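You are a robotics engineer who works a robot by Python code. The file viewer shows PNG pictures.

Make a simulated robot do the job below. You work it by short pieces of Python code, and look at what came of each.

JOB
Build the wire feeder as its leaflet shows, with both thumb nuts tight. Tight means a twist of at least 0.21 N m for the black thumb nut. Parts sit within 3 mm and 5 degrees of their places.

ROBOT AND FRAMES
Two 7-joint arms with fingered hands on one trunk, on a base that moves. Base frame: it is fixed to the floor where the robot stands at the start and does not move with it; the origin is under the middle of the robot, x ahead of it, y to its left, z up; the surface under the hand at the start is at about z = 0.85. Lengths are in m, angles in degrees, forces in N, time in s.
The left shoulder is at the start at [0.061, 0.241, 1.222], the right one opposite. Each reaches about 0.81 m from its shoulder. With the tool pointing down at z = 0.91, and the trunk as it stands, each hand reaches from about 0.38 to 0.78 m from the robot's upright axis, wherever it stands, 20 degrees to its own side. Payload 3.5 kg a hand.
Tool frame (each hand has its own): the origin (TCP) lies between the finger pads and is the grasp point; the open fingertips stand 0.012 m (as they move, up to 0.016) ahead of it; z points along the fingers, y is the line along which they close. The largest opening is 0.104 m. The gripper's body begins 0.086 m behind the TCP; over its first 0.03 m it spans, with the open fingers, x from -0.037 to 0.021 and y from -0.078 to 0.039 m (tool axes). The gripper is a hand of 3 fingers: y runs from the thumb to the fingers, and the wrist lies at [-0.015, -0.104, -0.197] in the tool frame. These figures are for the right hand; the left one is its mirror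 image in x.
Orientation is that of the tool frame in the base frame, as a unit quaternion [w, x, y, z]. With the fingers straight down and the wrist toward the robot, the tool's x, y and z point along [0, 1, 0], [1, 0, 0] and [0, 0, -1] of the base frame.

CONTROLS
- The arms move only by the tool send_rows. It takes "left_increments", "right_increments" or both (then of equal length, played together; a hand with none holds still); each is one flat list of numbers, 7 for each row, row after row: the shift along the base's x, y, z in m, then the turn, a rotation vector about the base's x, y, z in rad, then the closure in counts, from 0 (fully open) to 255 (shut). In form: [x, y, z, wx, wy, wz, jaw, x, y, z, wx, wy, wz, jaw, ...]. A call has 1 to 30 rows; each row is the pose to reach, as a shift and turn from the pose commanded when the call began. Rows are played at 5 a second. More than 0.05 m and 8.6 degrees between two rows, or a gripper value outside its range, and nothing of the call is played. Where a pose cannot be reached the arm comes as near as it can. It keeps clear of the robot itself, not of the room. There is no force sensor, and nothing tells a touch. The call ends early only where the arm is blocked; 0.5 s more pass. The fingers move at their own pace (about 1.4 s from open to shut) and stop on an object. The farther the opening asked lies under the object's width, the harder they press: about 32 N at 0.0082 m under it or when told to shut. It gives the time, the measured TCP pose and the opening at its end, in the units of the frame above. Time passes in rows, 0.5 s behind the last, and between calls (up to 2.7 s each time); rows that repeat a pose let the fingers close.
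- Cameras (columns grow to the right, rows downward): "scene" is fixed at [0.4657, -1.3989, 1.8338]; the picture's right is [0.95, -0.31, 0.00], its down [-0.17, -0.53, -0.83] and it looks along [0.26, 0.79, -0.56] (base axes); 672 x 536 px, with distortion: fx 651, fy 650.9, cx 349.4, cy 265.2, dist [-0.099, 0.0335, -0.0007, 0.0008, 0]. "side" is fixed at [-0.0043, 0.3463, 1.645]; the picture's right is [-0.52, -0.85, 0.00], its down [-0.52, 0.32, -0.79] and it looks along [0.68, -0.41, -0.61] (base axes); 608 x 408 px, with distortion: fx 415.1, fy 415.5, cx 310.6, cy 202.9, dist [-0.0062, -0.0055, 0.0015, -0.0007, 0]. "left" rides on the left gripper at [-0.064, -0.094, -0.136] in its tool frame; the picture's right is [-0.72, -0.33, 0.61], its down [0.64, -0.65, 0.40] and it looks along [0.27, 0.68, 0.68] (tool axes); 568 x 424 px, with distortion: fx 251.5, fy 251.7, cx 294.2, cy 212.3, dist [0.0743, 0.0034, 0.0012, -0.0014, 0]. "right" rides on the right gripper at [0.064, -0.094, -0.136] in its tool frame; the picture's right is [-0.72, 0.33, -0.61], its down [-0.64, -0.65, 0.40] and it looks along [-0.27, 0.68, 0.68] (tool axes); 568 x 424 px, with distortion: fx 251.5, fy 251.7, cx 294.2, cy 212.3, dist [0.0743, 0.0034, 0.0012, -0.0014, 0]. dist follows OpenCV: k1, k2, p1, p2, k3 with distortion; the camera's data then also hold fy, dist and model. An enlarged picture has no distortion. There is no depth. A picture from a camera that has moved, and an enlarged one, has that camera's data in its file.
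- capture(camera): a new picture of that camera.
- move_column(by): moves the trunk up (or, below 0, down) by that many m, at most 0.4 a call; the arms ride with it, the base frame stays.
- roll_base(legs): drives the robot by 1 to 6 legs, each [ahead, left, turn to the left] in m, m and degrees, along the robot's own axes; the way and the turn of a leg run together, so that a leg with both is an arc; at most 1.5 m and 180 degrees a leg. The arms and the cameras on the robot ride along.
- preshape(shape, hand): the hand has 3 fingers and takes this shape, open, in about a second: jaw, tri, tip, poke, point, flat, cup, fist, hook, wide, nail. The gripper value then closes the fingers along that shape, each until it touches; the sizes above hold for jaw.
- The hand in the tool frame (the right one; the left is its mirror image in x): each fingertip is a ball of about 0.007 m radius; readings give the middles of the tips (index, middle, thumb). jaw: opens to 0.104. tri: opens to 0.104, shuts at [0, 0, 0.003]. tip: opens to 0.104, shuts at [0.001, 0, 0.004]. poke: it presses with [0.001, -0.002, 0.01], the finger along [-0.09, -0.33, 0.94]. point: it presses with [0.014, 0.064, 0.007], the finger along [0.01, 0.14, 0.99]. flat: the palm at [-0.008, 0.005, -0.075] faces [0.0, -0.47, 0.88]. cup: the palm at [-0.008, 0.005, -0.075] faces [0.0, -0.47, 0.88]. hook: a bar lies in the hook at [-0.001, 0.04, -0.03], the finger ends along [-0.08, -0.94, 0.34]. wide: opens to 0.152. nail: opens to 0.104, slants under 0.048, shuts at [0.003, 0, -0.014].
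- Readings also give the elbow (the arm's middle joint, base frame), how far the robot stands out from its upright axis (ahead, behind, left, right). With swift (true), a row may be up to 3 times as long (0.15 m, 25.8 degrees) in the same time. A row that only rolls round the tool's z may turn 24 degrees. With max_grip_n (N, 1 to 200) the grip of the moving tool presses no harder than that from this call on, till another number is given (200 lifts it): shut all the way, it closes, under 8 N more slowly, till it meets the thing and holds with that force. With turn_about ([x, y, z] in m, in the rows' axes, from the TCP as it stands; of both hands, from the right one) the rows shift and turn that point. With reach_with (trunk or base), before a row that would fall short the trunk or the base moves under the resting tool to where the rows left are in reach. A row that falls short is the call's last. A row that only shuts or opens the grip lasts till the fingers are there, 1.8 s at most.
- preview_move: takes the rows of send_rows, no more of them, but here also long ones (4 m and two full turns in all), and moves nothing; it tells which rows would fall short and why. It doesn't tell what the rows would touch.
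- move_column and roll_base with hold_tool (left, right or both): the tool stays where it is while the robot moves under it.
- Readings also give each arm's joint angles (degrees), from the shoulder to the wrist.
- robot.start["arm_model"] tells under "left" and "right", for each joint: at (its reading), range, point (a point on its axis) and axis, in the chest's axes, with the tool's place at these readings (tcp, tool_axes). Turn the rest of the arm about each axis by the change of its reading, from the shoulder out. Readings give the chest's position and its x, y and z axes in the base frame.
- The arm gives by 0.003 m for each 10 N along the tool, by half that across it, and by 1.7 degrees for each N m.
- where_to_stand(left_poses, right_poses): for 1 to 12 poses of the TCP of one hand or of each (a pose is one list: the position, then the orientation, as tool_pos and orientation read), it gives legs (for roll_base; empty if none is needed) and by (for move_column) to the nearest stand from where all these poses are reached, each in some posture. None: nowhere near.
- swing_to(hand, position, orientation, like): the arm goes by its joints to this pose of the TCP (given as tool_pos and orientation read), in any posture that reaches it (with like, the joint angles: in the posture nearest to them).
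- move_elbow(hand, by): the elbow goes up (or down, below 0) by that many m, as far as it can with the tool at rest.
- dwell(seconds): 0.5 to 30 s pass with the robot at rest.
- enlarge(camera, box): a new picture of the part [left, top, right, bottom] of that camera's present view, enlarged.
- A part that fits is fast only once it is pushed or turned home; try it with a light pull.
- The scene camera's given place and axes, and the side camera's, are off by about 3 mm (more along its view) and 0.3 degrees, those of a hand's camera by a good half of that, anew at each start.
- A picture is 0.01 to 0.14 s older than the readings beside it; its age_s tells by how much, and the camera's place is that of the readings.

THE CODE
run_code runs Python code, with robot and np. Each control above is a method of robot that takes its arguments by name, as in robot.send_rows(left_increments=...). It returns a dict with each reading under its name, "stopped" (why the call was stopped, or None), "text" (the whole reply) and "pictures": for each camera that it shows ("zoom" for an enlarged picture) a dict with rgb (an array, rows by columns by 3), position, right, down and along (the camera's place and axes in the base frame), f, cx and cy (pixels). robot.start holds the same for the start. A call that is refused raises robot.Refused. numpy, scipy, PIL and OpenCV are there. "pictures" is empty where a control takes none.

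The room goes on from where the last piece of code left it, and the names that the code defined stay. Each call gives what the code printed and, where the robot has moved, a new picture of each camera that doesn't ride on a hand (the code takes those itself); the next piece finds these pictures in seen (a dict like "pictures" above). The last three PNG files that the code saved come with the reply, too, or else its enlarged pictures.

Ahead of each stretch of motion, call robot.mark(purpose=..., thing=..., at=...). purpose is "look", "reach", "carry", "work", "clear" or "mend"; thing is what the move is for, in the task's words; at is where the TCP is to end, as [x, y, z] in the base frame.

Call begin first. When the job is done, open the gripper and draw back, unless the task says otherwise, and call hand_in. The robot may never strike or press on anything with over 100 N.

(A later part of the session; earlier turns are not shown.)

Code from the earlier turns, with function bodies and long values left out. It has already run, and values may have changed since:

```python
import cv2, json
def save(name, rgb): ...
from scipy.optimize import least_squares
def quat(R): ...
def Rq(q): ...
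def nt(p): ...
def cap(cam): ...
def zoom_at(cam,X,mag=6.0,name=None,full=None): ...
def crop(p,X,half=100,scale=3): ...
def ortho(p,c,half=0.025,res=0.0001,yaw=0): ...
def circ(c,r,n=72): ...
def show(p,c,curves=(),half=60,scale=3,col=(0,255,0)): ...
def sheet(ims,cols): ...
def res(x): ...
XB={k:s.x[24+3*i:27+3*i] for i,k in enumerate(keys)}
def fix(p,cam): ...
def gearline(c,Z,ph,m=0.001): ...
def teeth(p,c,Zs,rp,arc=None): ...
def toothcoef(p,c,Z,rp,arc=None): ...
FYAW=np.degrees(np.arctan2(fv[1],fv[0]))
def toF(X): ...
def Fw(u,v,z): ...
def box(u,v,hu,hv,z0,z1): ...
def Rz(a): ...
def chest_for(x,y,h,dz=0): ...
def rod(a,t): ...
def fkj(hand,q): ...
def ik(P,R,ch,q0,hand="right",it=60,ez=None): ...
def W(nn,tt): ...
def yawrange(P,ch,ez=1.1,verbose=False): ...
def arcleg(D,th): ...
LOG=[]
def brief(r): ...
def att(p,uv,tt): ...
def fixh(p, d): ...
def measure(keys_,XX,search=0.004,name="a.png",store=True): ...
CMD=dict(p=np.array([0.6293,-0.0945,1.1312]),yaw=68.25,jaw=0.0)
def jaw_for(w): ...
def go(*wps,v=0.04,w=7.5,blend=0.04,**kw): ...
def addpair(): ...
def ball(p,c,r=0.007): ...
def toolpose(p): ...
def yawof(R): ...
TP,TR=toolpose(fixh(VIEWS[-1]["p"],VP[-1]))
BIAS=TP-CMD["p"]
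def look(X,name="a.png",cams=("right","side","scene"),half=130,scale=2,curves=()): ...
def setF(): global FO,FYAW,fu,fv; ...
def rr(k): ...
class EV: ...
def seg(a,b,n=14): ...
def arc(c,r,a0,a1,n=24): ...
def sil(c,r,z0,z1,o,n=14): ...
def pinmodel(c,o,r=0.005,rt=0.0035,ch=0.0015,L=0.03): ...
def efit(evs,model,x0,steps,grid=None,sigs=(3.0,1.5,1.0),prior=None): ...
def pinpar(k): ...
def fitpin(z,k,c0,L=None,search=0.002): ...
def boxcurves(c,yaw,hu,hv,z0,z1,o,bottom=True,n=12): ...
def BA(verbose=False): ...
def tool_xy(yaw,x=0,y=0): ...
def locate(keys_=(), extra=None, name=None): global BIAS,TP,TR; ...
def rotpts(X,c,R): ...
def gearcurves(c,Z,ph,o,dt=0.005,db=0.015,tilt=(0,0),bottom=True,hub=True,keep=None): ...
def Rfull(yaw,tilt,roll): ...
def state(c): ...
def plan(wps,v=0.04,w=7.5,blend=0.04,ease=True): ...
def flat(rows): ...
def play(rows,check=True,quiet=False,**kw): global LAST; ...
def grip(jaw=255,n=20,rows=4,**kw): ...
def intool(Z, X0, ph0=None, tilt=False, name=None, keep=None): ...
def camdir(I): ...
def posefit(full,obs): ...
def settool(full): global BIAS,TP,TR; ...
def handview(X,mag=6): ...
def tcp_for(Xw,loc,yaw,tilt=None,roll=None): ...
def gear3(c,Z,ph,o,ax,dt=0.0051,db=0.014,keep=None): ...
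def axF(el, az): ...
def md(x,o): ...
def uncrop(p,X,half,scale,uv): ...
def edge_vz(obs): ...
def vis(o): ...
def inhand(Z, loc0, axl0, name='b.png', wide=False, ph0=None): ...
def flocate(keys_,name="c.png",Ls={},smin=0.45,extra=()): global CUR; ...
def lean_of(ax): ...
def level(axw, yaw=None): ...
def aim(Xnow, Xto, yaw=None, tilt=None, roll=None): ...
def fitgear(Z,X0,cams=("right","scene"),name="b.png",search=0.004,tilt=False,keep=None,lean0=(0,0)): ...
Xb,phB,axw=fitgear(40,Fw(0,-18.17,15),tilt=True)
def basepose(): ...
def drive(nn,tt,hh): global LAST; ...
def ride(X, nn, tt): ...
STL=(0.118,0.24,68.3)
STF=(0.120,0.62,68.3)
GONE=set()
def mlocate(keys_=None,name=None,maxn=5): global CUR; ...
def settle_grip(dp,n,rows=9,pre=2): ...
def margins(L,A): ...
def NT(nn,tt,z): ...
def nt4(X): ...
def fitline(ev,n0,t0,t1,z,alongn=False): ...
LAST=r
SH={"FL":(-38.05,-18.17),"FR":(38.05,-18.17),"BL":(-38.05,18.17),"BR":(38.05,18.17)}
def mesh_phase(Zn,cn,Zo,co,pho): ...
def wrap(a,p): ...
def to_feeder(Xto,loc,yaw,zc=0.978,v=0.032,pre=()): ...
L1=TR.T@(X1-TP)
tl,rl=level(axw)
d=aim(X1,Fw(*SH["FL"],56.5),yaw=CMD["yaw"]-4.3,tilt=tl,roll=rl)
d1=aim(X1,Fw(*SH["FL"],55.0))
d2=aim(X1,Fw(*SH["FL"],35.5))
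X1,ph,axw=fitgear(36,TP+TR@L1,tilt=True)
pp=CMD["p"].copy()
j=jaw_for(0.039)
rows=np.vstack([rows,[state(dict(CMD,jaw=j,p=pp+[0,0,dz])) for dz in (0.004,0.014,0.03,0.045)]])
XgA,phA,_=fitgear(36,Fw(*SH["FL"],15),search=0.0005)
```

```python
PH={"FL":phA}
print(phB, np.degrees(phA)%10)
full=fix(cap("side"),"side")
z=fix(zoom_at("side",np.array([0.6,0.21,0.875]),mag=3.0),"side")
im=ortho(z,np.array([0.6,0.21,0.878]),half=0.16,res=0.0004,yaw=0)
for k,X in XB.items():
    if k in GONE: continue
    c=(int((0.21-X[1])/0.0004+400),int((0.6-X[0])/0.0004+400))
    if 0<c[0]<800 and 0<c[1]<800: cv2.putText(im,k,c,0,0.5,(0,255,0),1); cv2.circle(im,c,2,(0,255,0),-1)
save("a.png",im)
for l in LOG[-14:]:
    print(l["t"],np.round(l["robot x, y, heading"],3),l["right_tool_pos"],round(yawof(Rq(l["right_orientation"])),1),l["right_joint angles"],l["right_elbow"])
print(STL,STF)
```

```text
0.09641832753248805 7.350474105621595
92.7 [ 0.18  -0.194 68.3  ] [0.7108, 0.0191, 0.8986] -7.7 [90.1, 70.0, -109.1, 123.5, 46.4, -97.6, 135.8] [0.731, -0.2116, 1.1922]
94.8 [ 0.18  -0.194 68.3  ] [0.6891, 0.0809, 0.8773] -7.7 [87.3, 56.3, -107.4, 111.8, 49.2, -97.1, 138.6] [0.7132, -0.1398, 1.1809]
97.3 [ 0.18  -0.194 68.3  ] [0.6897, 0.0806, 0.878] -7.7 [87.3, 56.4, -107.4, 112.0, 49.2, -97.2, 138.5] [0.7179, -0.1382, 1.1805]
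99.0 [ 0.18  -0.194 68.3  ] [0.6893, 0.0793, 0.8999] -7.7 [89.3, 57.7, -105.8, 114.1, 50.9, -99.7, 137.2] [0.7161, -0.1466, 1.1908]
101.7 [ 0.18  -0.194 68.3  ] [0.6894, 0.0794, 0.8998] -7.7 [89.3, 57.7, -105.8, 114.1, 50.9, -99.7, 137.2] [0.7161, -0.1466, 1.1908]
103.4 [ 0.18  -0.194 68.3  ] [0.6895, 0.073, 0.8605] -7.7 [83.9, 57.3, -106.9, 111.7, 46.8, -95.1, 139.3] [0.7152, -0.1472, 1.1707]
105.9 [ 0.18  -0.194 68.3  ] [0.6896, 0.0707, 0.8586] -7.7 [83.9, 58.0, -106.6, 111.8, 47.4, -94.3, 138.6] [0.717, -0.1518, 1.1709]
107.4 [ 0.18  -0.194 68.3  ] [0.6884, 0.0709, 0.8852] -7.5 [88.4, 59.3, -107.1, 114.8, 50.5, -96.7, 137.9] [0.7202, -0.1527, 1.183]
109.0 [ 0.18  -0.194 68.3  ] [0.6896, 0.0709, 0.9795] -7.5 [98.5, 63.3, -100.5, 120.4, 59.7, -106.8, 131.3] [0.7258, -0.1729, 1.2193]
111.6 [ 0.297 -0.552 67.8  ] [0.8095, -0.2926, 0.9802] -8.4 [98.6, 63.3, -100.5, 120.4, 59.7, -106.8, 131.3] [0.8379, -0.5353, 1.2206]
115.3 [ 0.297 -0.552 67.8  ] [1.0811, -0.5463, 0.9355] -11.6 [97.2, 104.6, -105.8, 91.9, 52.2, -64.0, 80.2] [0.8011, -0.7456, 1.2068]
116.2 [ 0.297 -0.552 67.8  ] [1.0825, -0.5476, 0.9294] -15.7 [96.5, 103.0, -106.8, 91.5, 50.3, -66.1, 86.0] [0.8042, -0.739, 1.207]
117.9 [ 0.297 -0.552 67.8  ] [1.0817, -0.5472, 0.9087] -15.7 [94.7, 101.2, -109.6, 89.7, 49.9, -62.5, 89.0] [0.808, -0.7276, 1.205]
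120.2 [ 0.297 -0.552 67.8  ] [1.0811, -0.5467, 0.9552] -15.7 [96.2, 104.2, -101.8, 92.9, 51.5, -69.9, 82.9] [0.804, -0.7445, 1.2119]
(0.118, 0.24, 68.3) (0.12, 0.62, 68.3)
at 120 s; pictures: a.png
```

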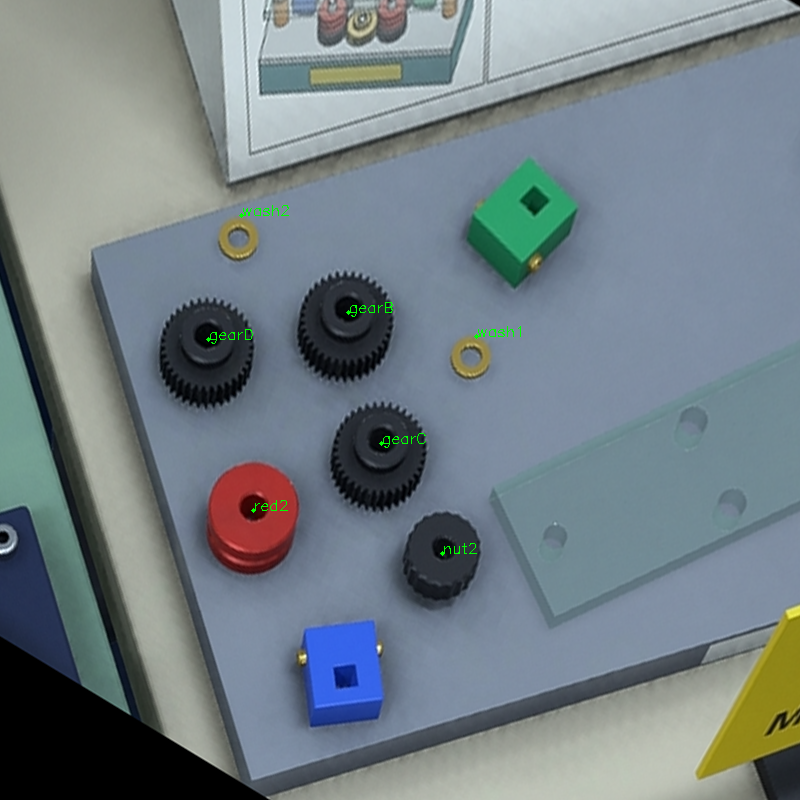

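```python
def obst(skip=()):
    O={}
    R_={"gear":0.019,"red":0.018,"grey":0.018,"nut":0.015,"sp":0.009,"wash":0.008}
    for k,X in XB.items():
        if k in GONE or k in skip: continue
        for q,r in R_.items():
            if k.startswith(q) and k[len(q):] in "ABCD12" and len(k)==len(q)+1: O[k]=(X[:2],r)
    for k,c,r in (("green",(0.6755,0.158),0.0205),("blue",(0.492,0.235),0.0205),("white",(0.628,-0.228),0.0205)):
        if k not in GONE and k not in skip: O[k]=(np.array(c),r)
    if "plate" not in GONE and "plate" not in skip:
        wn=np.array([np.cos(np.radians(25.2)),np.sin(np.radians(25.2))]); ln=np.array([-wn[1],wn[0]])
        for i,s in enumerate(np.linspace(-0.115,0.115,24)):
            for j,w_ in enumerate((-0.023,0.023)): O[f"plate{i}_{j}"]=(np.array([0.594,0.047])+s*ln+w_*wn,0.007)
    for i,tt in enumerate(np.linspace(-0.055,0.365,43)): O[f"leaf{i}"]=(W(0.765,tt),0.005)
    return O
def clear(c,yaw,skip=(),yt=-0.052,yi=0.061,hw=0.010):
    d=np.array([np.cos(np.radians(yaw)),np.sin(np.radians(yaw))]); out=[]
    for k,(p,r) in obst(skip).items():
        s=np.clip((p-c[:2])@d,yt+hw,yi-hw); out.append((np.linalg.norm(p-c[:2]-s*d)-r-hw,k))
    return min(out)
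for g,skip in (("gearB",()),("gearC",()),("gearD",())):
    print(g,[(y,round(clear(XB[g],y,skip+(g,))[0]*1000),clear(XB[g],y,skip+(g,))[1]) for y in range(-40,150,10)])
```

```text
gearB [(-40, 7, 'gearD'), (-30, 9, 'gearC'), (-20, 2, 'gearC'), (-10, -6, 'gearC'), (0, -12, 'gearC'), (10, -16, 'gearC'), (20, -16, 'gearC'), (30, -11, 'gearC'), (40, -8, 'wash2'), (50, -11, 'wash2'), (60, -5, 'wash2'), (70, -5, 'wash1'), (80, -9, 'gearD'), (90, -17, 'gearD'), (100, -23, 'gearD'), (110, -18, 'gearD'), (120, -10, 'gearD'), (130, -1, 'gearD'), (140, 7, 'gearD')]
gearC [(-40, -11, 'wash1'), (-30, -5, 'wash1'), (-20, 1, 'gearB'), (-10, -7, 'gearB'), (0, -16, 'gearB'), (10, -24, 'gearB'), (20, -23, 'gearB'), (30, -17, 'nut2'), (40, -13, 'nut2'), (50, -6, 'nut2'), (60, 1, 'nut2'), (70, 0, 'plate23_1'), (80, 1, 'plate23_1'), (90, -1, 'red2'), (100, -10, 'red2'), (110, -18, 'red2'), (120, -21, 'red2'), (130, -14, 'red2'), (140, -6, 'red2')]
gearD [(-40, 3, 'wash2'), (-30, -5, 'wash2'), (-20, -14, 'wash2'), (-10, -13, 'wash2'), (0, -5, 'wash2'), (10, 1, 'red2'), (20, 1, 'red2'), (30, 4, 'red2'), (40, 9, 'red2'), (50, 11, 'gearC'), (60, 8, 'gearB'), (70, 1, 'gearB'), (80, -6, 'gearB'), (90, -11, 'gearB'), (100, -14, 'gearB'), (110, -12, 'gearB'), (120, -7, 'gearB'), (130, 0, 'gearB'), (140, 4, 'wash2')]
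at 120 s; pictures: none, as the robot has not moved
```

```python
print([ (j["range"]) for j in robot.start["arm_model"]["right"]["joints"]] if "joints" in robot.start["arm_model"]["right"] else robot.start["arm_model"]["right"].keys())
for tt in (0.24,0.2,0.16,0.12):
    ch=chest_for(*W(0.123,tt),68)
    print(tt,[(g,yawrange(np.r_[XB[g][:2],0.858],ch)) for g in ("gearB","gearD","gearC")])
print(LAST["text"])
```

```text
dict_keys(['at', 'range', 'point', 'axis', 'slides', 'tcp', 'tool_axes'])
0.24 [('gearB', (66, [-54, 166], array([ 61,  48, -72,  97,  35, -60,  58]))), ('gearD', (70, [-20, 150], array([ 66,  39, -74,  83,  39, -57,  51]))), ('gearC', (72, [-78, 202], array([ 62,  48, -77, 105,  32, -63,  62])))]
0.2 [('gearB', (63, [-77, 193], array([ 55,  54, -68, 104,  32, -62,  62]))), ('gearD', (67, [-43, 157], array([ 63,  46, -73,  92,  36, -59,  56]))), ('gearC', (68, [-62, 268], array([ 57,  54, -73, 112,  29, -65,  66])))]
0.16 [('gearB', (59, [-71, 259], array([ 48,  60, -62, 111,  30, -64,  65]))), ('gearD', (64, [-66, 174], array([ 58,  52, -70, 100,  34, -61,  60]))), ('gearC', (65, [-45, 265], array([ 49,  60, -68, 119,  26, -67,  69])))]
0.12 [('gearB', (55, [-65, 255], array([ 37,  64, -52, 117,  27, -66,  68]))), ('gearD', (60, [-80, 200], array([ 51,  58, -65, 107,  31, -63,  63]))), ('gearC', (61, [-39, 271], array([ 38,  65, -59, 125,  23, -69,  71])))]
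t: 120.2
left_tool_pos: [0.1666, -0.0792, 1.0237]
left_orientation: [0.0, 0.193, 0.981, -0.001]
left_width: 0.1039
left_shape: jaw
left_fingertips: [[-0.0057, 0.0579, 0.0039], [0.0109, 0.0594, 0.0034], [0.0005, -0.0591, 0.0025]]
left_joint angles: [22.7, 48.5, 1.6, 144.0, 48.1, -107.6, 38.7]
left_elbow: [-0.0795, -0.2411, 1.0338]
right_tool_pos: [1.0811, -0.5467, 0.9552]
right_orientation: [0.005, 0.797, 0.604, -0.002]
right_width: 0.0379
right_shape: nail
right_fingertips: [[0.0005, 0.026, -0.0144], [-0.0085, -0.0026, -0.0482], [0.002, -0.027, -0.0135]]
right_joint angles: [96.2, 104.2, -101.8, 92.9, 51.5, -69.9, 82.9]
right_elbow: [0.804, -0.7445, 1.2119]
right joints allow a turn about the tool's z of: [90.0, -110.0]
trunk travel left (down, up): [-0.316, 0.438]
robot x, y, heading: [0.2973, -0.5523, 67.8]
stands out: [0.465, 0.24, 0.544, 0.789]
chest position: [0.3128, -0.5133, 1.2184]
chest axes: [[0.3757, 0.9193, -0.1171], [-0.9257, 0.3783, -0.0001], [0.0443, 0.1084, 0.9931]]
at 120 s; pictures: none, as the robot has not moved
```

```python
def leave_and_fetch(key,Xp,yaw,tt,width,zh=0.900,loc=(0.002,-0.0008),thing="black gear",nn=0.123,hh=68.0,zc=0.978,via=()):
    h=np.r_[Xp[:2],0]-tool_xy(yaw,*loc); h[2]=zc
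    robot.mark(purpose="reach",thing=thing,at=[float(h[0]),float(h[1]),zh])
    r0=ride(h,nn,tt); p0=CMD["p"]
    go(dict(p=[p0[0],p0[1],zc],v=0.025),*via,dict(p=r0,yaw=yaw,jaw=jaw_for(width),tilt=0.0,roll=0.0,v=0.045),blend=0.025)
    drive(nn,tt,hh)
    go(dict(p=[h[0]+0.002,h[1],zh],yaw=yaw,v=0.03))
leave_and_fetch("gearB",XB["gearB"],-34,0.18,0.046)
mlocate()
Xg,phg,_=fitgear(36,XB["gearB"],cams=("right","side"))
_=look(XB["gearB"])
```

```text
t 123.4 rows 14 cmd [ 0.7613 -0.1877  0.978 ] -34.0 read-cmd [-2.3 -0.9  2.5] 0.31 w 0.0454 elbow [0.7699, -0.3919, 1.2546] q [105.4, 31.7, -112.2, 86.0, 82.5, -106.5, 152.9] 
    tips [[0.0015, 0.0304, -0.0143], [-0.0085, -0.0026, -0.0482], [0.0009, -0.0301, -0.0154]]
t 126.4 base [ 0.1724 -0.1339 68.3   ] [0.126 0.179] stopped None None cmd [0.6331 0.2348 0.978 ] read-cmd [-4.6  2.9  2.3] 0.06 w 0.0454 elbow [0.6438, 0.0334, 1.2537]
t 127.7 rows 5 cmd [0.6364 0.2286 0.9   ] -34.0 read-cmd [-3.3  3.2 -0.3] 0.21 w 0.0454 elbow [0.6367, 0.0405, 1.2086] q [96.1, 30.6, -113.7, 82.2, 77.2, -99.9, 155.4] 
    tips [[0.0015, 0.0304, -0.0143], [-0.0085, -0.0026, -0.0482], [0.0009, -0.0301, -0.0154]]
[('gearB', [-0.0, -1.4], 0.71), ('gearD', [-0.2, -1.6], 0.57), ('wash2', [-0.2, -1.6], 1.1)] res [0.14 0.13 0.07]
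tool [0.6329 0.2328 0.9001] bias [-3.56  4.17  0.14] turn off [-0.13 -0.02  0.17]
gear [0.6351 0.2307 0.8802] F [-915.36 -194.85  -14.07] phase 1.89 lean [] score 1.34 in tool [-0.51  2.98 19.92]
at 128 s; pictures: scene, side, b.png, a.png
```

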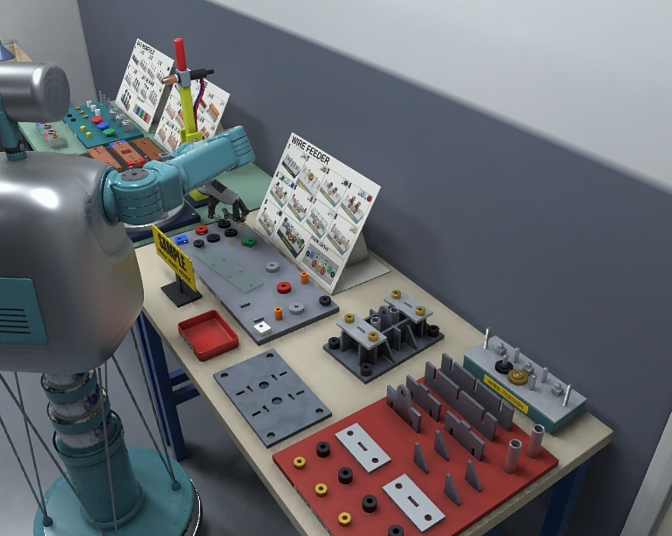

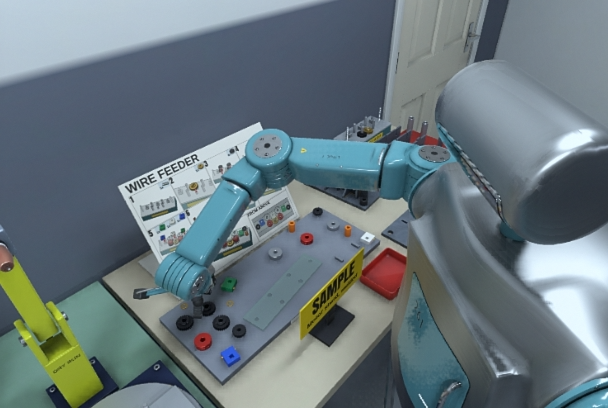

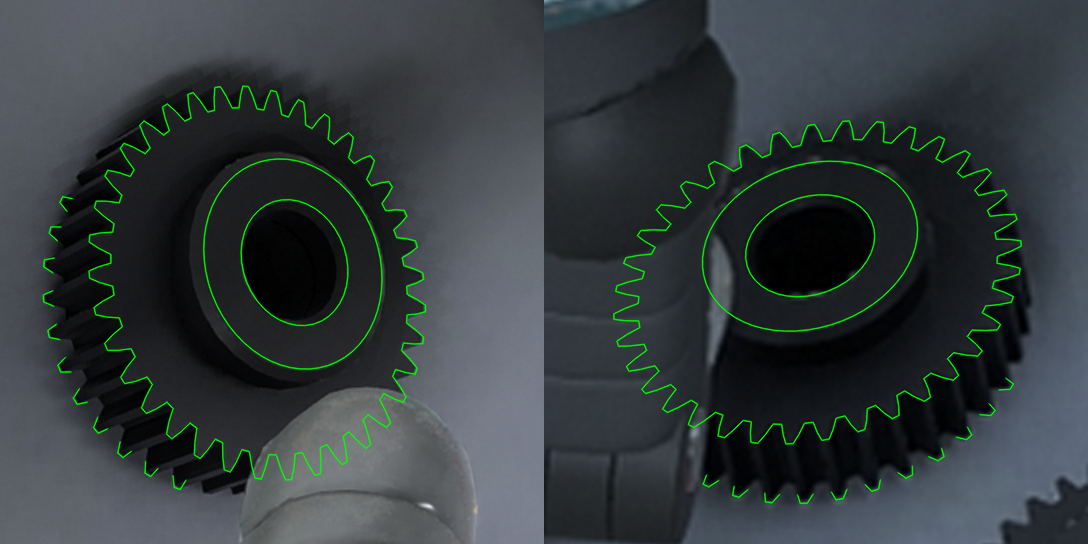

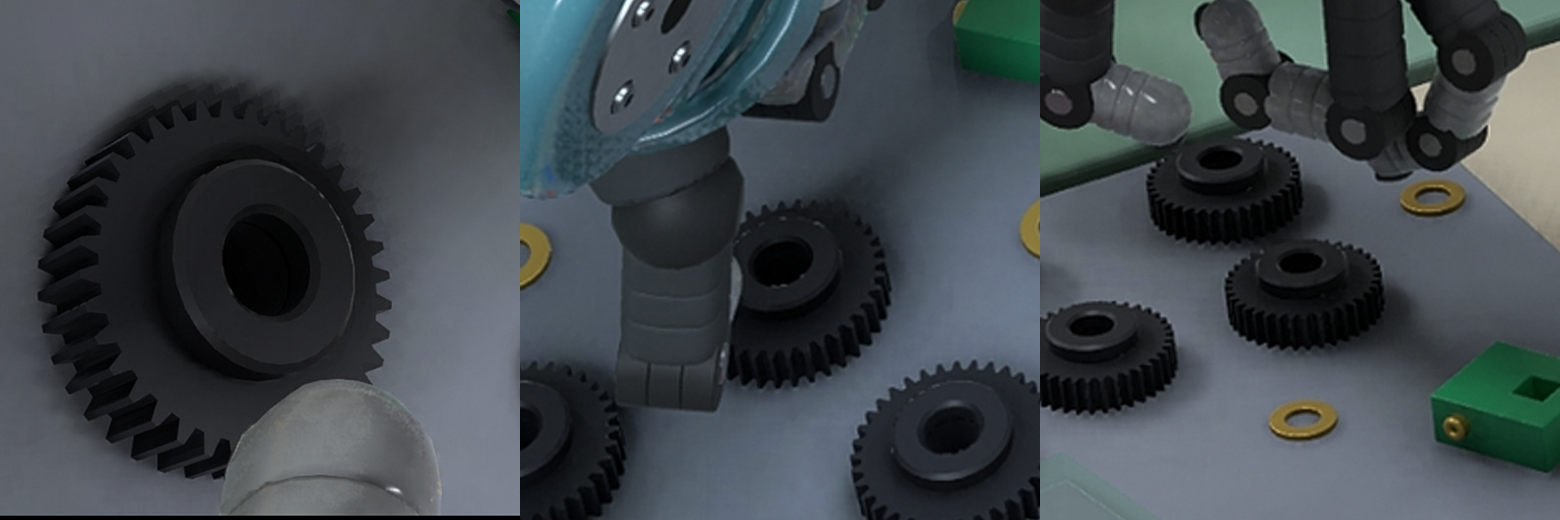

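```python
def descend(Xg,ztrue,loc=(0.002,-0.0008),tilt=0.7,v=0.012,zmid=0.885):
    T=np.r_[Xg[:2],0]-tool_xy(CMD["yaw"],*loc); T[2]=ztrue
    c=T-BIAS
    return go(dict(p=[c[0],c[1],max(c[2],min(zmid,CMD["p"][2]))],tilt=tilt,v=v),dict(p=c,v=v),blend=0.004)
descend(Xg,0.8600)
mlocate()
Xg2,phg,_=fitgear(36,Xg,cams=("right","scene"))
_=look(XB["gearB"])
```

```text
t 129.2 rows 5 cmd [0.6382 0.2244 0.8599] -34.0 read-cmd [-4.2  3.1  0.5] 0.05 w 0.0454 elbow [0.6328, 0.0429, 1.1848] q [92.0, 29.4, -115.5, 79.4, 75.5, -95.3, 156.1] 
    tips [[0.0015, 0.0304, -0.0143], [-0.0085, -0.0026, -0.0482], [0.0009, -0.0301, -0.0154]]
[('wash2', [0.7, -1.1], 1.02), ('gearD', [0.7, -1.3], 0.56)] res [0.06 0.11]
tool [0.6328 0.2294 0.8605] bias [-5.33  4.97  0.69] turn off [-0.26 -0.13  0.21]
gear [0.635  0.231  0.8803] F [-915.64 -194.85  -13.99] phase 1.78 lean [] score 1.03 in tool [  2.45   0.75 -19.78]
at 129 s; pictures: scene, side, b.png, a.png
```

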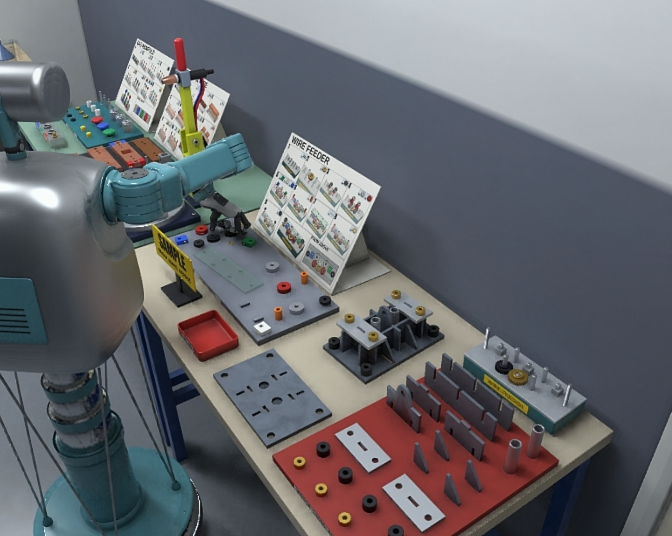

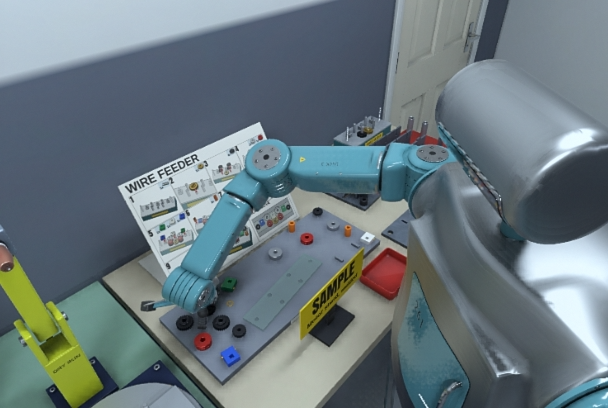

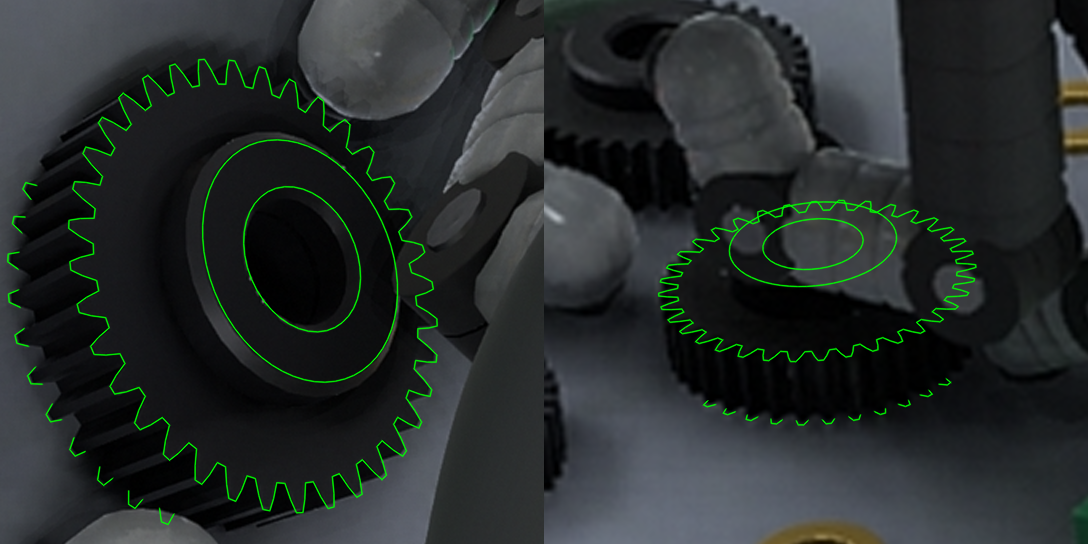

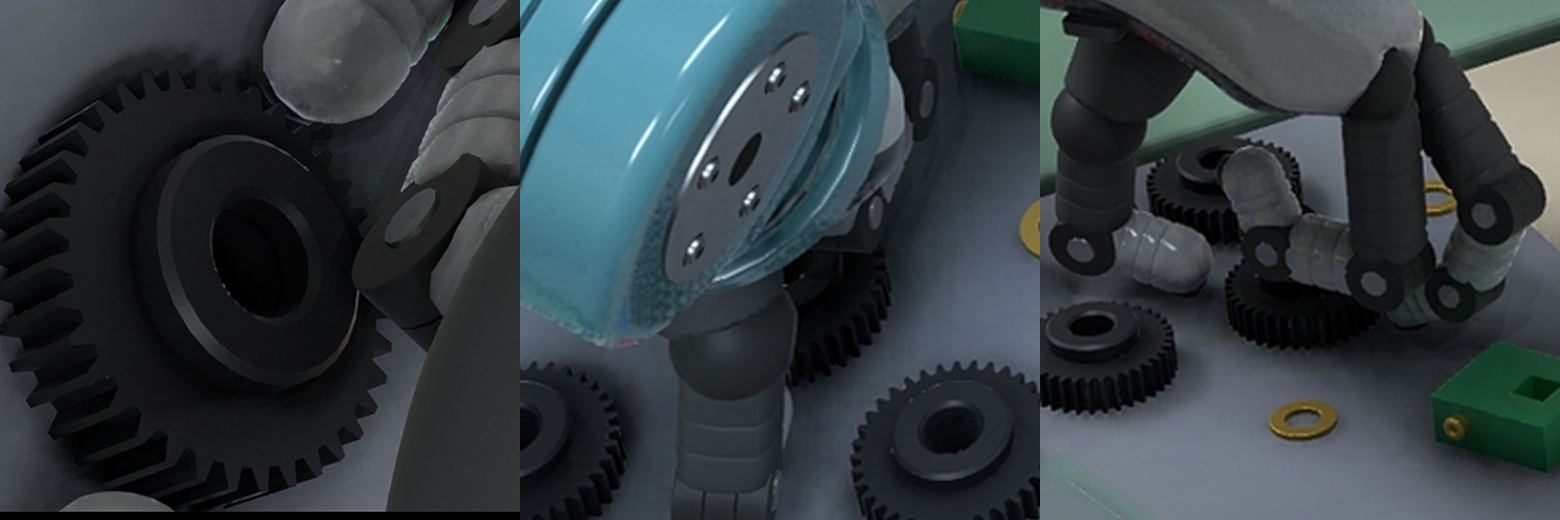

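```python
def close_lift(Xg,loc=(0.002,-0.0008),zt=0.8570,n=11,rows=10,lift=0.027):
    l=TR.T@(Xg-TP)
    dp=tool_xy(CMD["yaw"],l[0]-loc[0],l[1]-loc[1]); dp[2]=zt-TP[2]
    print("dp",dp*1000)
    settle_grip(dp,n,rows=rows,pre=2)
    go(dict(p=CMD["p"]+[0,0,lift],v=0.007))
close_lift(Xg2)
ih=inhand(36,np.array([0.0025,-0.0007,-0.0216]),np.array([0,0,-1.]))
_=look(XB["gearB"]+[0,0,0.015])
```

```text
dp [ 1.5321 -0.4957 -3.5477]
t 132.0 rows 12 cmd [0.6397 0.2239 0.8563] -34.0 read-cmd [-1.6  2.8  2.6] 0.05 w 0.0277 elbow [0.637, 0.0414, 1.1883] q [91.8, 29.7, -115.6, 79.2, 75.1, -95.1, 155.8] 
    tips [[0.0016, 0.0196, -0.014], [-0.0083, -0.0029, -0.058], [0.0019, -0.0242, -0.0134]]
t 133.6 rows 6 cmd [0.6397 0.2239 0.8833] -34.0 read-cmd [-3.3  1.3  2.2] 0.05 w 0.027 elbow [0.6401, 0.0361, 1.2033] q [94.5, 31.5, -114.3, 82.6, 76.1, -98.0, 155.8] 
    tips [[0.0012, 0.0199, -0.0126], [-0.0083, -0.0029, -0.058], [0.0019, -0.0242, -0.0134]]
in tool mm [  2.34  -0.63 -20.58] axis [ 0.016  0.025 -1.   ] phase 5.51 score 0.7
   tips under rim top mm [  2.4 -42.3   2.7] radial [20.7 11.7 23.4]
at 134 s; pictures: scene, side, b.png, a.png
```

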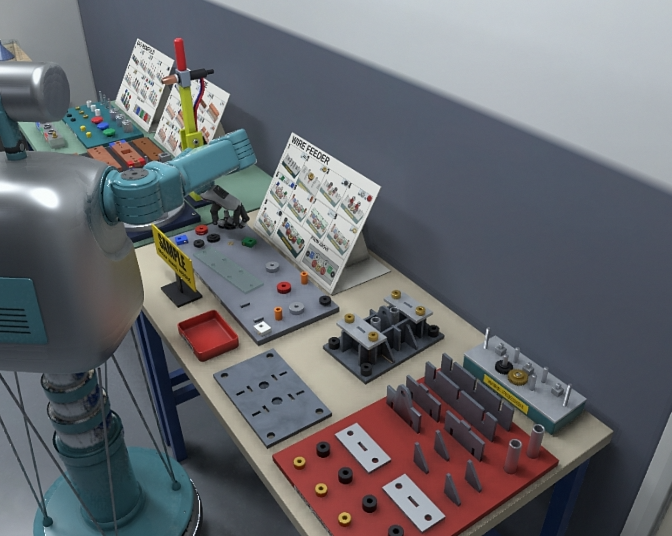

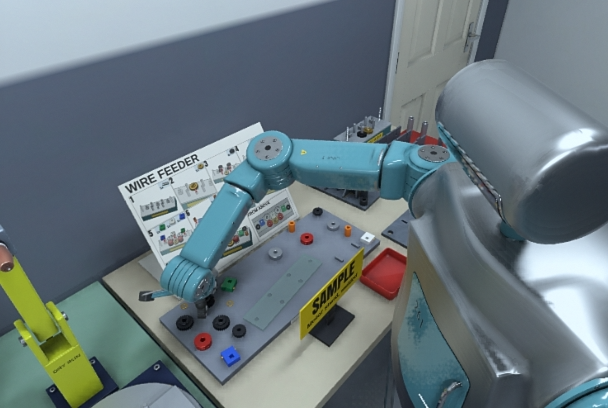

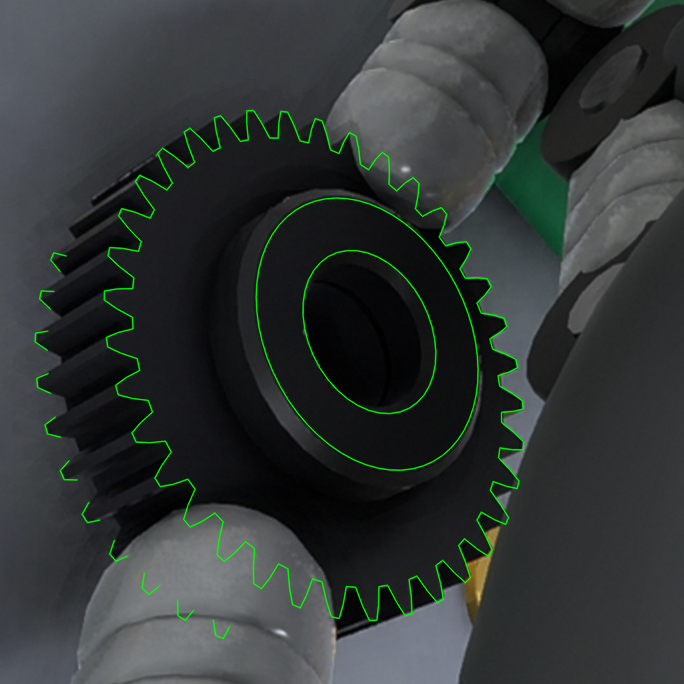

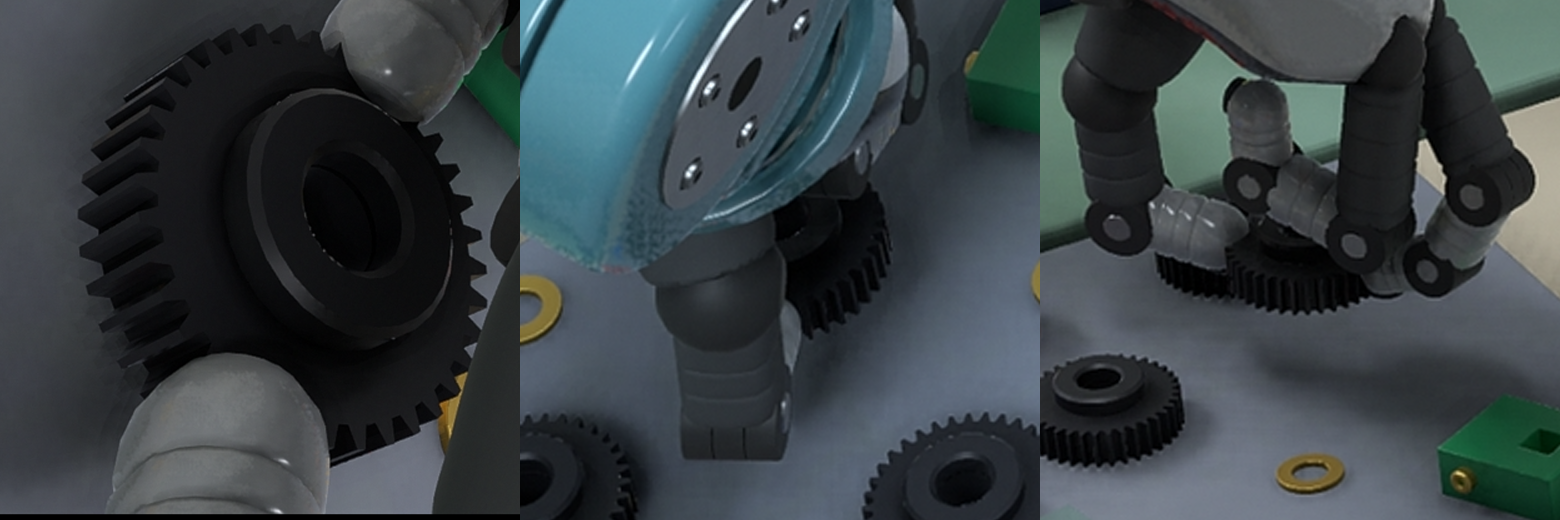

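```python
GONE.add("gearB")
def phase_yaw(ihd,want,y0): return y0+wrap(want-(np.degrees(ihd["ph"])+y0+90),10)
def level_in(axl): return least_squares(lambda x:(Rfull(0,x[0],x[1])@axl)[:2],[0,0]).x
def carry(Xto,loc,yaw,tilt,roll,thing,bias=np.array([-0.002,-0.0008,0.0015]),zc=0.978,drv=True,v=0.032):
    h=tcp_for(Xto,loc,yaw,tilt,roll)-bias
    robot.mark(purpose="carry",thing=thing,at=[float(x) for x in h])
    p0=CMD["p"]
    if drv:
        go(dict(p=[p0[0],p0[1],zc],v=0.022))
        drive(0.123,0.62,68.3)
        if abs(LAST["right_width"]-W0)>0.004: raise RuntimeError("width changed")
        go(dict(p=[h[0],h[1],zc],yaw=yaw,tilt=tilt,roll=roll,v=v),dict(p=h,v=0.015),blend=0.03)
    else:
        go(dict(p=[p0[0],p0[1],zc],v=0.022),dict(p=[h[0],h[1],zc],yaw=yaw,tilt=tilt,roll=roll,v=v),dict(p=h,v=0.015),blend=0.03)
want=mesh_phase(36,Fw(*SH["FR"],0),40,Fw(0,-18.17,0),phB); print(want, mesh_phase(36,Fw(*SH["FL"],0),40,Fw(0,-18.17,0),phB))
yw=phase_yaw(ih,want,FYAW-32); tl,rl=level_in(ih["ax"]); print(yw,tl,rl)
W0=LAST["right_width"]
carry(Fw(*SH["FR"],59),ih["loc"],yw,0.5*tl,0.5*rl,"black gear")
flocate(["studL_top","shBL_top","shFL_top","shBR_top"])
X1,ph,axw=fitgear(36,TP+TR@ih["loc"],tilt=True)
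```

```text
8.049499463771042 8.049499463771099
-17.460805212317677 -1.4448744559265516 0.9207095886076885
t 135.1 rows 6 cmd [0.6397 0.2239 0.978 ] -34.0 read-cmd [-2.9  3.4  2.8] 0.05 w 0.027 elbow [0.6515, 0.0261, 1.2539] q [105.9, 34.3, -112.4, 88.2, 82.6, -106.3, 153.5] 
    tips [[0.0012, 0.0199, -0.0126], [-0.0083, -0.0029, -0.058], [0.0019, -0.0242, -0.0134]]
t 138.1 base [ 0.3011 -0.5504 68.6   ] [0.126 0.615] stopped None None cmd [ 0.7666 -0.1905  0.978 ] read-cmd [-1.8 -1.9  3. ] 0.06 w 0.0271 elbow [0.7809, -0.3955, 1.2538]
t 142.7 rows 22 cmd [ 1.1083 -0.6184  0.9312] -17.5 read-cmd [-2.8 -0.3  1.5] -0.2 w 0.0271 elbow [0.7789, -0.7721, 1.1721] q [118.6, 114.3, -117.3, 86.1, 46.3, -66.0, 71.0] 
    tips [[0.0026, 0.0197, -0.0133], [-0.0087, -0.0015, -0.0594], [0.0028, -0.0225, -0.0143]]
studL_top out of view
[('shBL_top', [0.4, 1.1], 0.62), ('shFL_top', [0.3, 1.1], 0.71), ('shBR_top', [0.6, 1.1], 0.62)] res [0.02 0.07 0.08]
tool [ 1.1058 -0.6205  0.9321] bias [-2.49 -2.07  0.94] turn off [ 0.12  0.15 -0.15]
gear [ 1.1025 -0.6149  0.9527] F [ 35.05 -20.89  58.41] phase 5.09 lean [-0.54  0.03] score 0.46 in tool [  4.53  -4.58 -20.57]
at 143 s; pictures: scene, side, c.png, b.png
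```

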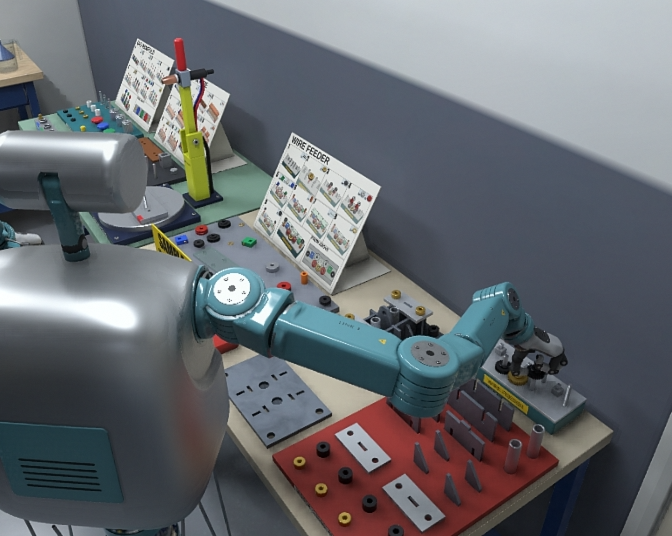

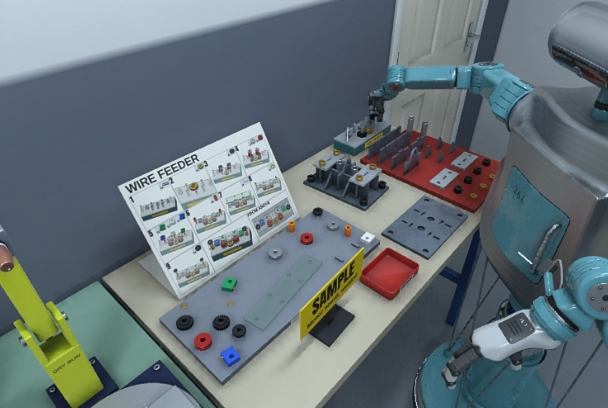

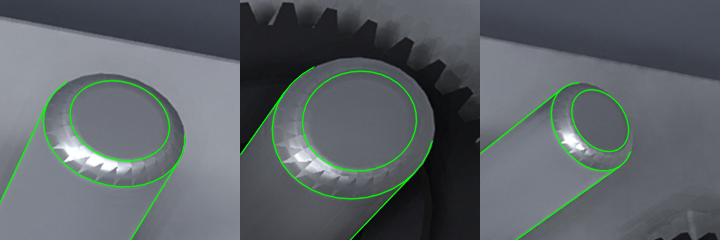

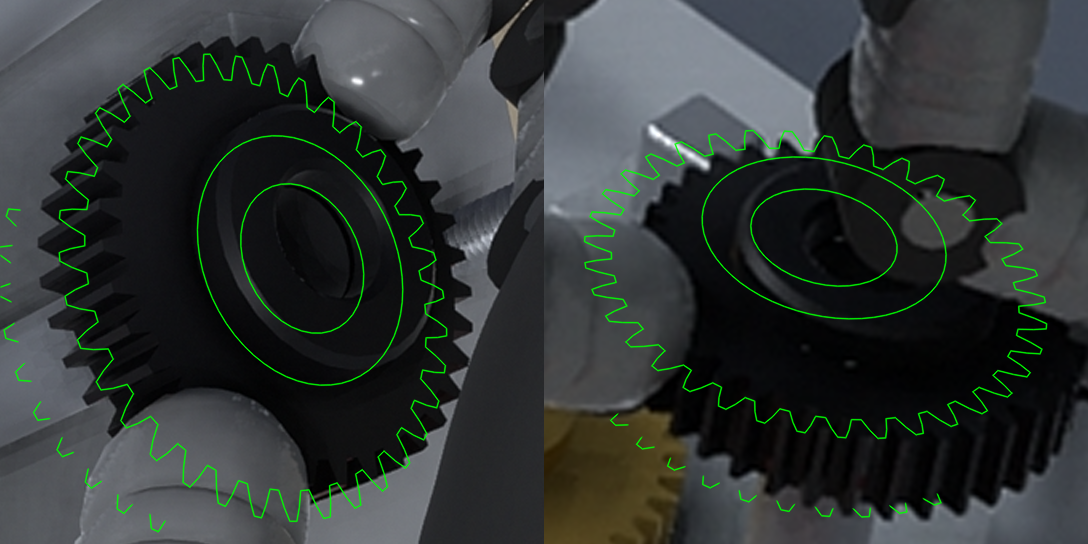

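```python
res=[]
for ax in (-0.3,-0.2,-0.1,0.1,0.2):
    a=np.array([ax,0,-np.sqrt(1-ax*ax)])
    res.append(inhand(36,np.array([0.0025+ax*0.007,-0.0007,-0.021]),a,wide=True,name=None))
b=max(res,key=lambda r:r["s"])
ih=inhand(36,b["loc"],b["ax"])
_=look(Fw(38,-18,48))
```

```text
in tool mm [  2.98  -1.55 -21.38] axis [-0.065 -0.186 -0.98 ] phase 4.6 score 0.33
   tips under rim top mm [  6.8 -43.1  -2.1] radial [19.4 11.7 21.9]
in tool mm [  2.78  -0.37 -20.49] axis [ 0.022  0.028 -0.999] phase 6.68 score 0.69
   tips under rim top mm [  1.5 -43.7   1.7] radial [20.3 12.5 22. ]
in tool mm [  2.78  -0.37 -20.48] axis [ 0.022  0.026 -0.999] phase 6.68 score 0.68
   tips under rim top mm [  1.6 -43.7   1.6] radial [20.3 12.5 22. ]
in tool mm [  2.82  -0.39 -20.53] axis [ 0.022  0.027 -0.999] phase 6.73 score 0.7
   tips under rim top mm [  1.6 -43.7   1.7] radial [20.3 12.6 21.9]
in tool mm [  2.81  -0.4  -20.5 ] axis [ 0.022  0.026 -0.999] phase 6.74 score 0.7
   tips under rim top mm [  1.6 -43.7   1.7] radial [20.3 12.5 21.9]
in tool mm [  2.78  -0.39 -20.5 ] axis [ 0.021  0.026 -0.999] phase 6.72 score 0.69
   tips under rim top mm [  1.6 -43.7   1.7] radial [20.3 12.5 21.9]
at 143 s; pictures: b.png, a.png
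```

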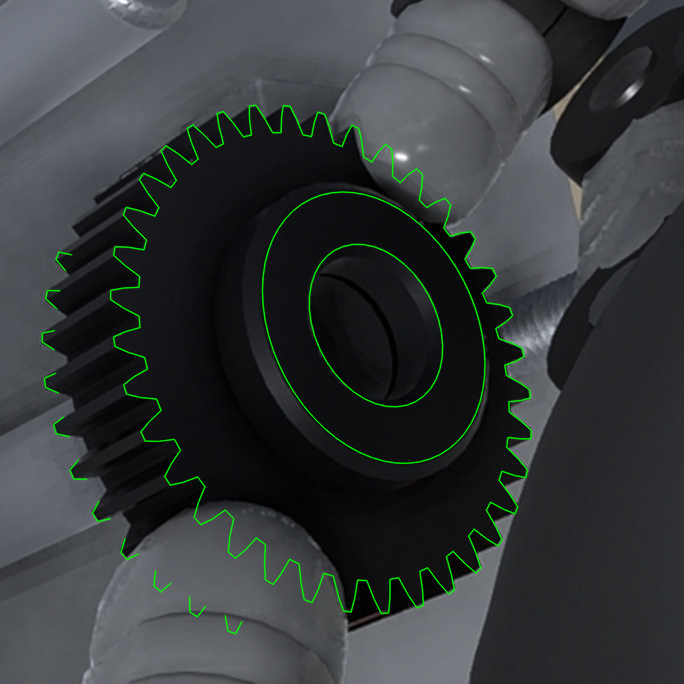

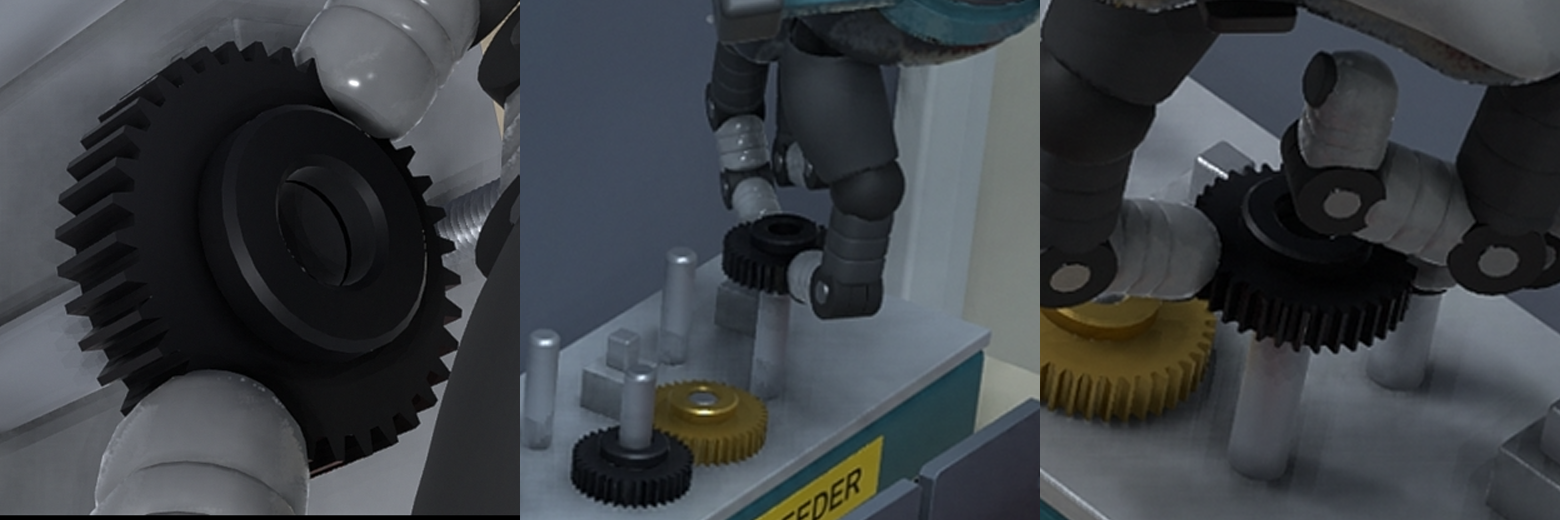

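```python
X1,ph,axw=fitgear(36,TP+TR@ih["loc"],tilt=True,search=0.0004)
_,phB2,_=fitgear(40,Fw(0,-18.17,15),search=0.0004,name="a.png")
print(np.degrees(phB)%9,np.degrees(phB2)%9, mesh_phase(36,Fw(*SH["FR"],0),40,Fw(0,-18.17,0),phB2))
```

```text
gear [ 1.1056 -0.6173  0.9533] F [ 38.33 -18.73  59.05] phase 9.04 lean [-0.34  1.55] score 1.16 in tool [  3.17  -0.89 -21.18]
gear [ 1.0939 -0.581   0.9094] F [  0.16 -18.25  15.12] phase 5.53 lean [] score 0.94 in tool [ 33.86 -23.45  22.82]
5.52436323532159 5.525332317294313 8.048422706023558
at 143 s; pictures: b.png, a.png
```

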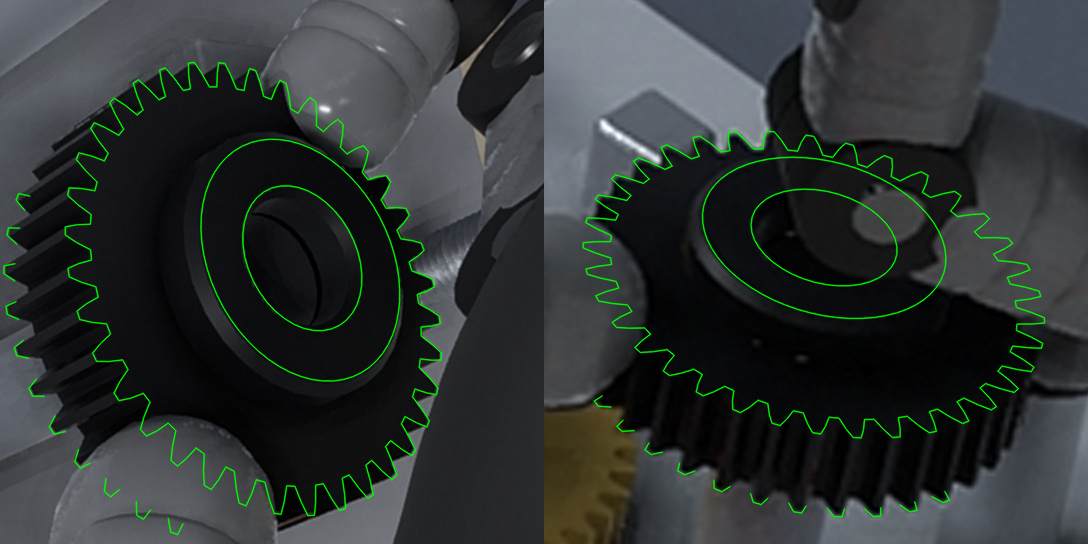

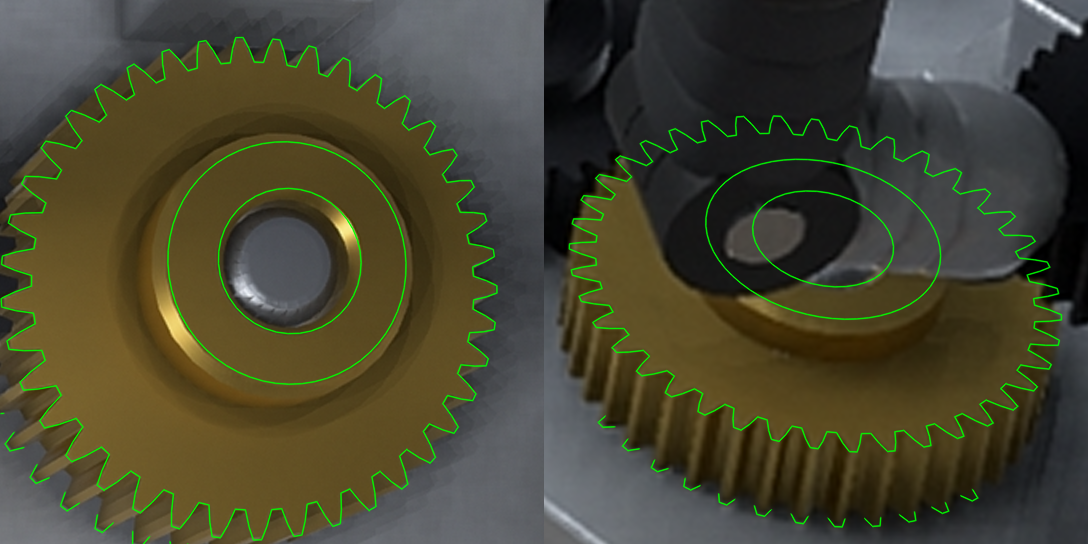

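```python
def insert(X1,axw,uv,z1,z2,dyaw=0.0,thing="black gear",v2=0.005):
    tl,rl=level(axw); yw=CMD["yaw"]+dyaw
    d1=aim(X1,Fw(*uv,z1),yaw=yw,tilt=tl,roll=rl); d2=aim(X1,Fw(*uv,z2),yaw=yw,tilt=tl,roll=rl)
    robot.mark(purpose="carry",thing=thing,at=[float(x) for x in d2["p"]])
    go(dict(d1,v=0.002),dict(d2,v=v2),blend=0.0)
insert(X1,axw,SH["FR"],55.5,35.5,dyaw=-0.6)
_=look(Fw(38,-18,32))
```

```text
t 144.6 rows 8 cmd [ 1.1092 -0.6178  0.9077] -18.1 read-cmd [-1.7 -1.9  3.9] -0.19 w 0.0273 elbow [0.7805, -0.768, 1.1711] q [118.8, 113.9, -122.4, 85.4, 43.9, -61.6, 76.2] 
    tips [[0.0022, 0.0202, -0.0143], [-0.0087, -0.0015, -0.0594], [0.003, -0.0237, -0.0142]]
at 145 s; pictures: scene, side, a.png
```

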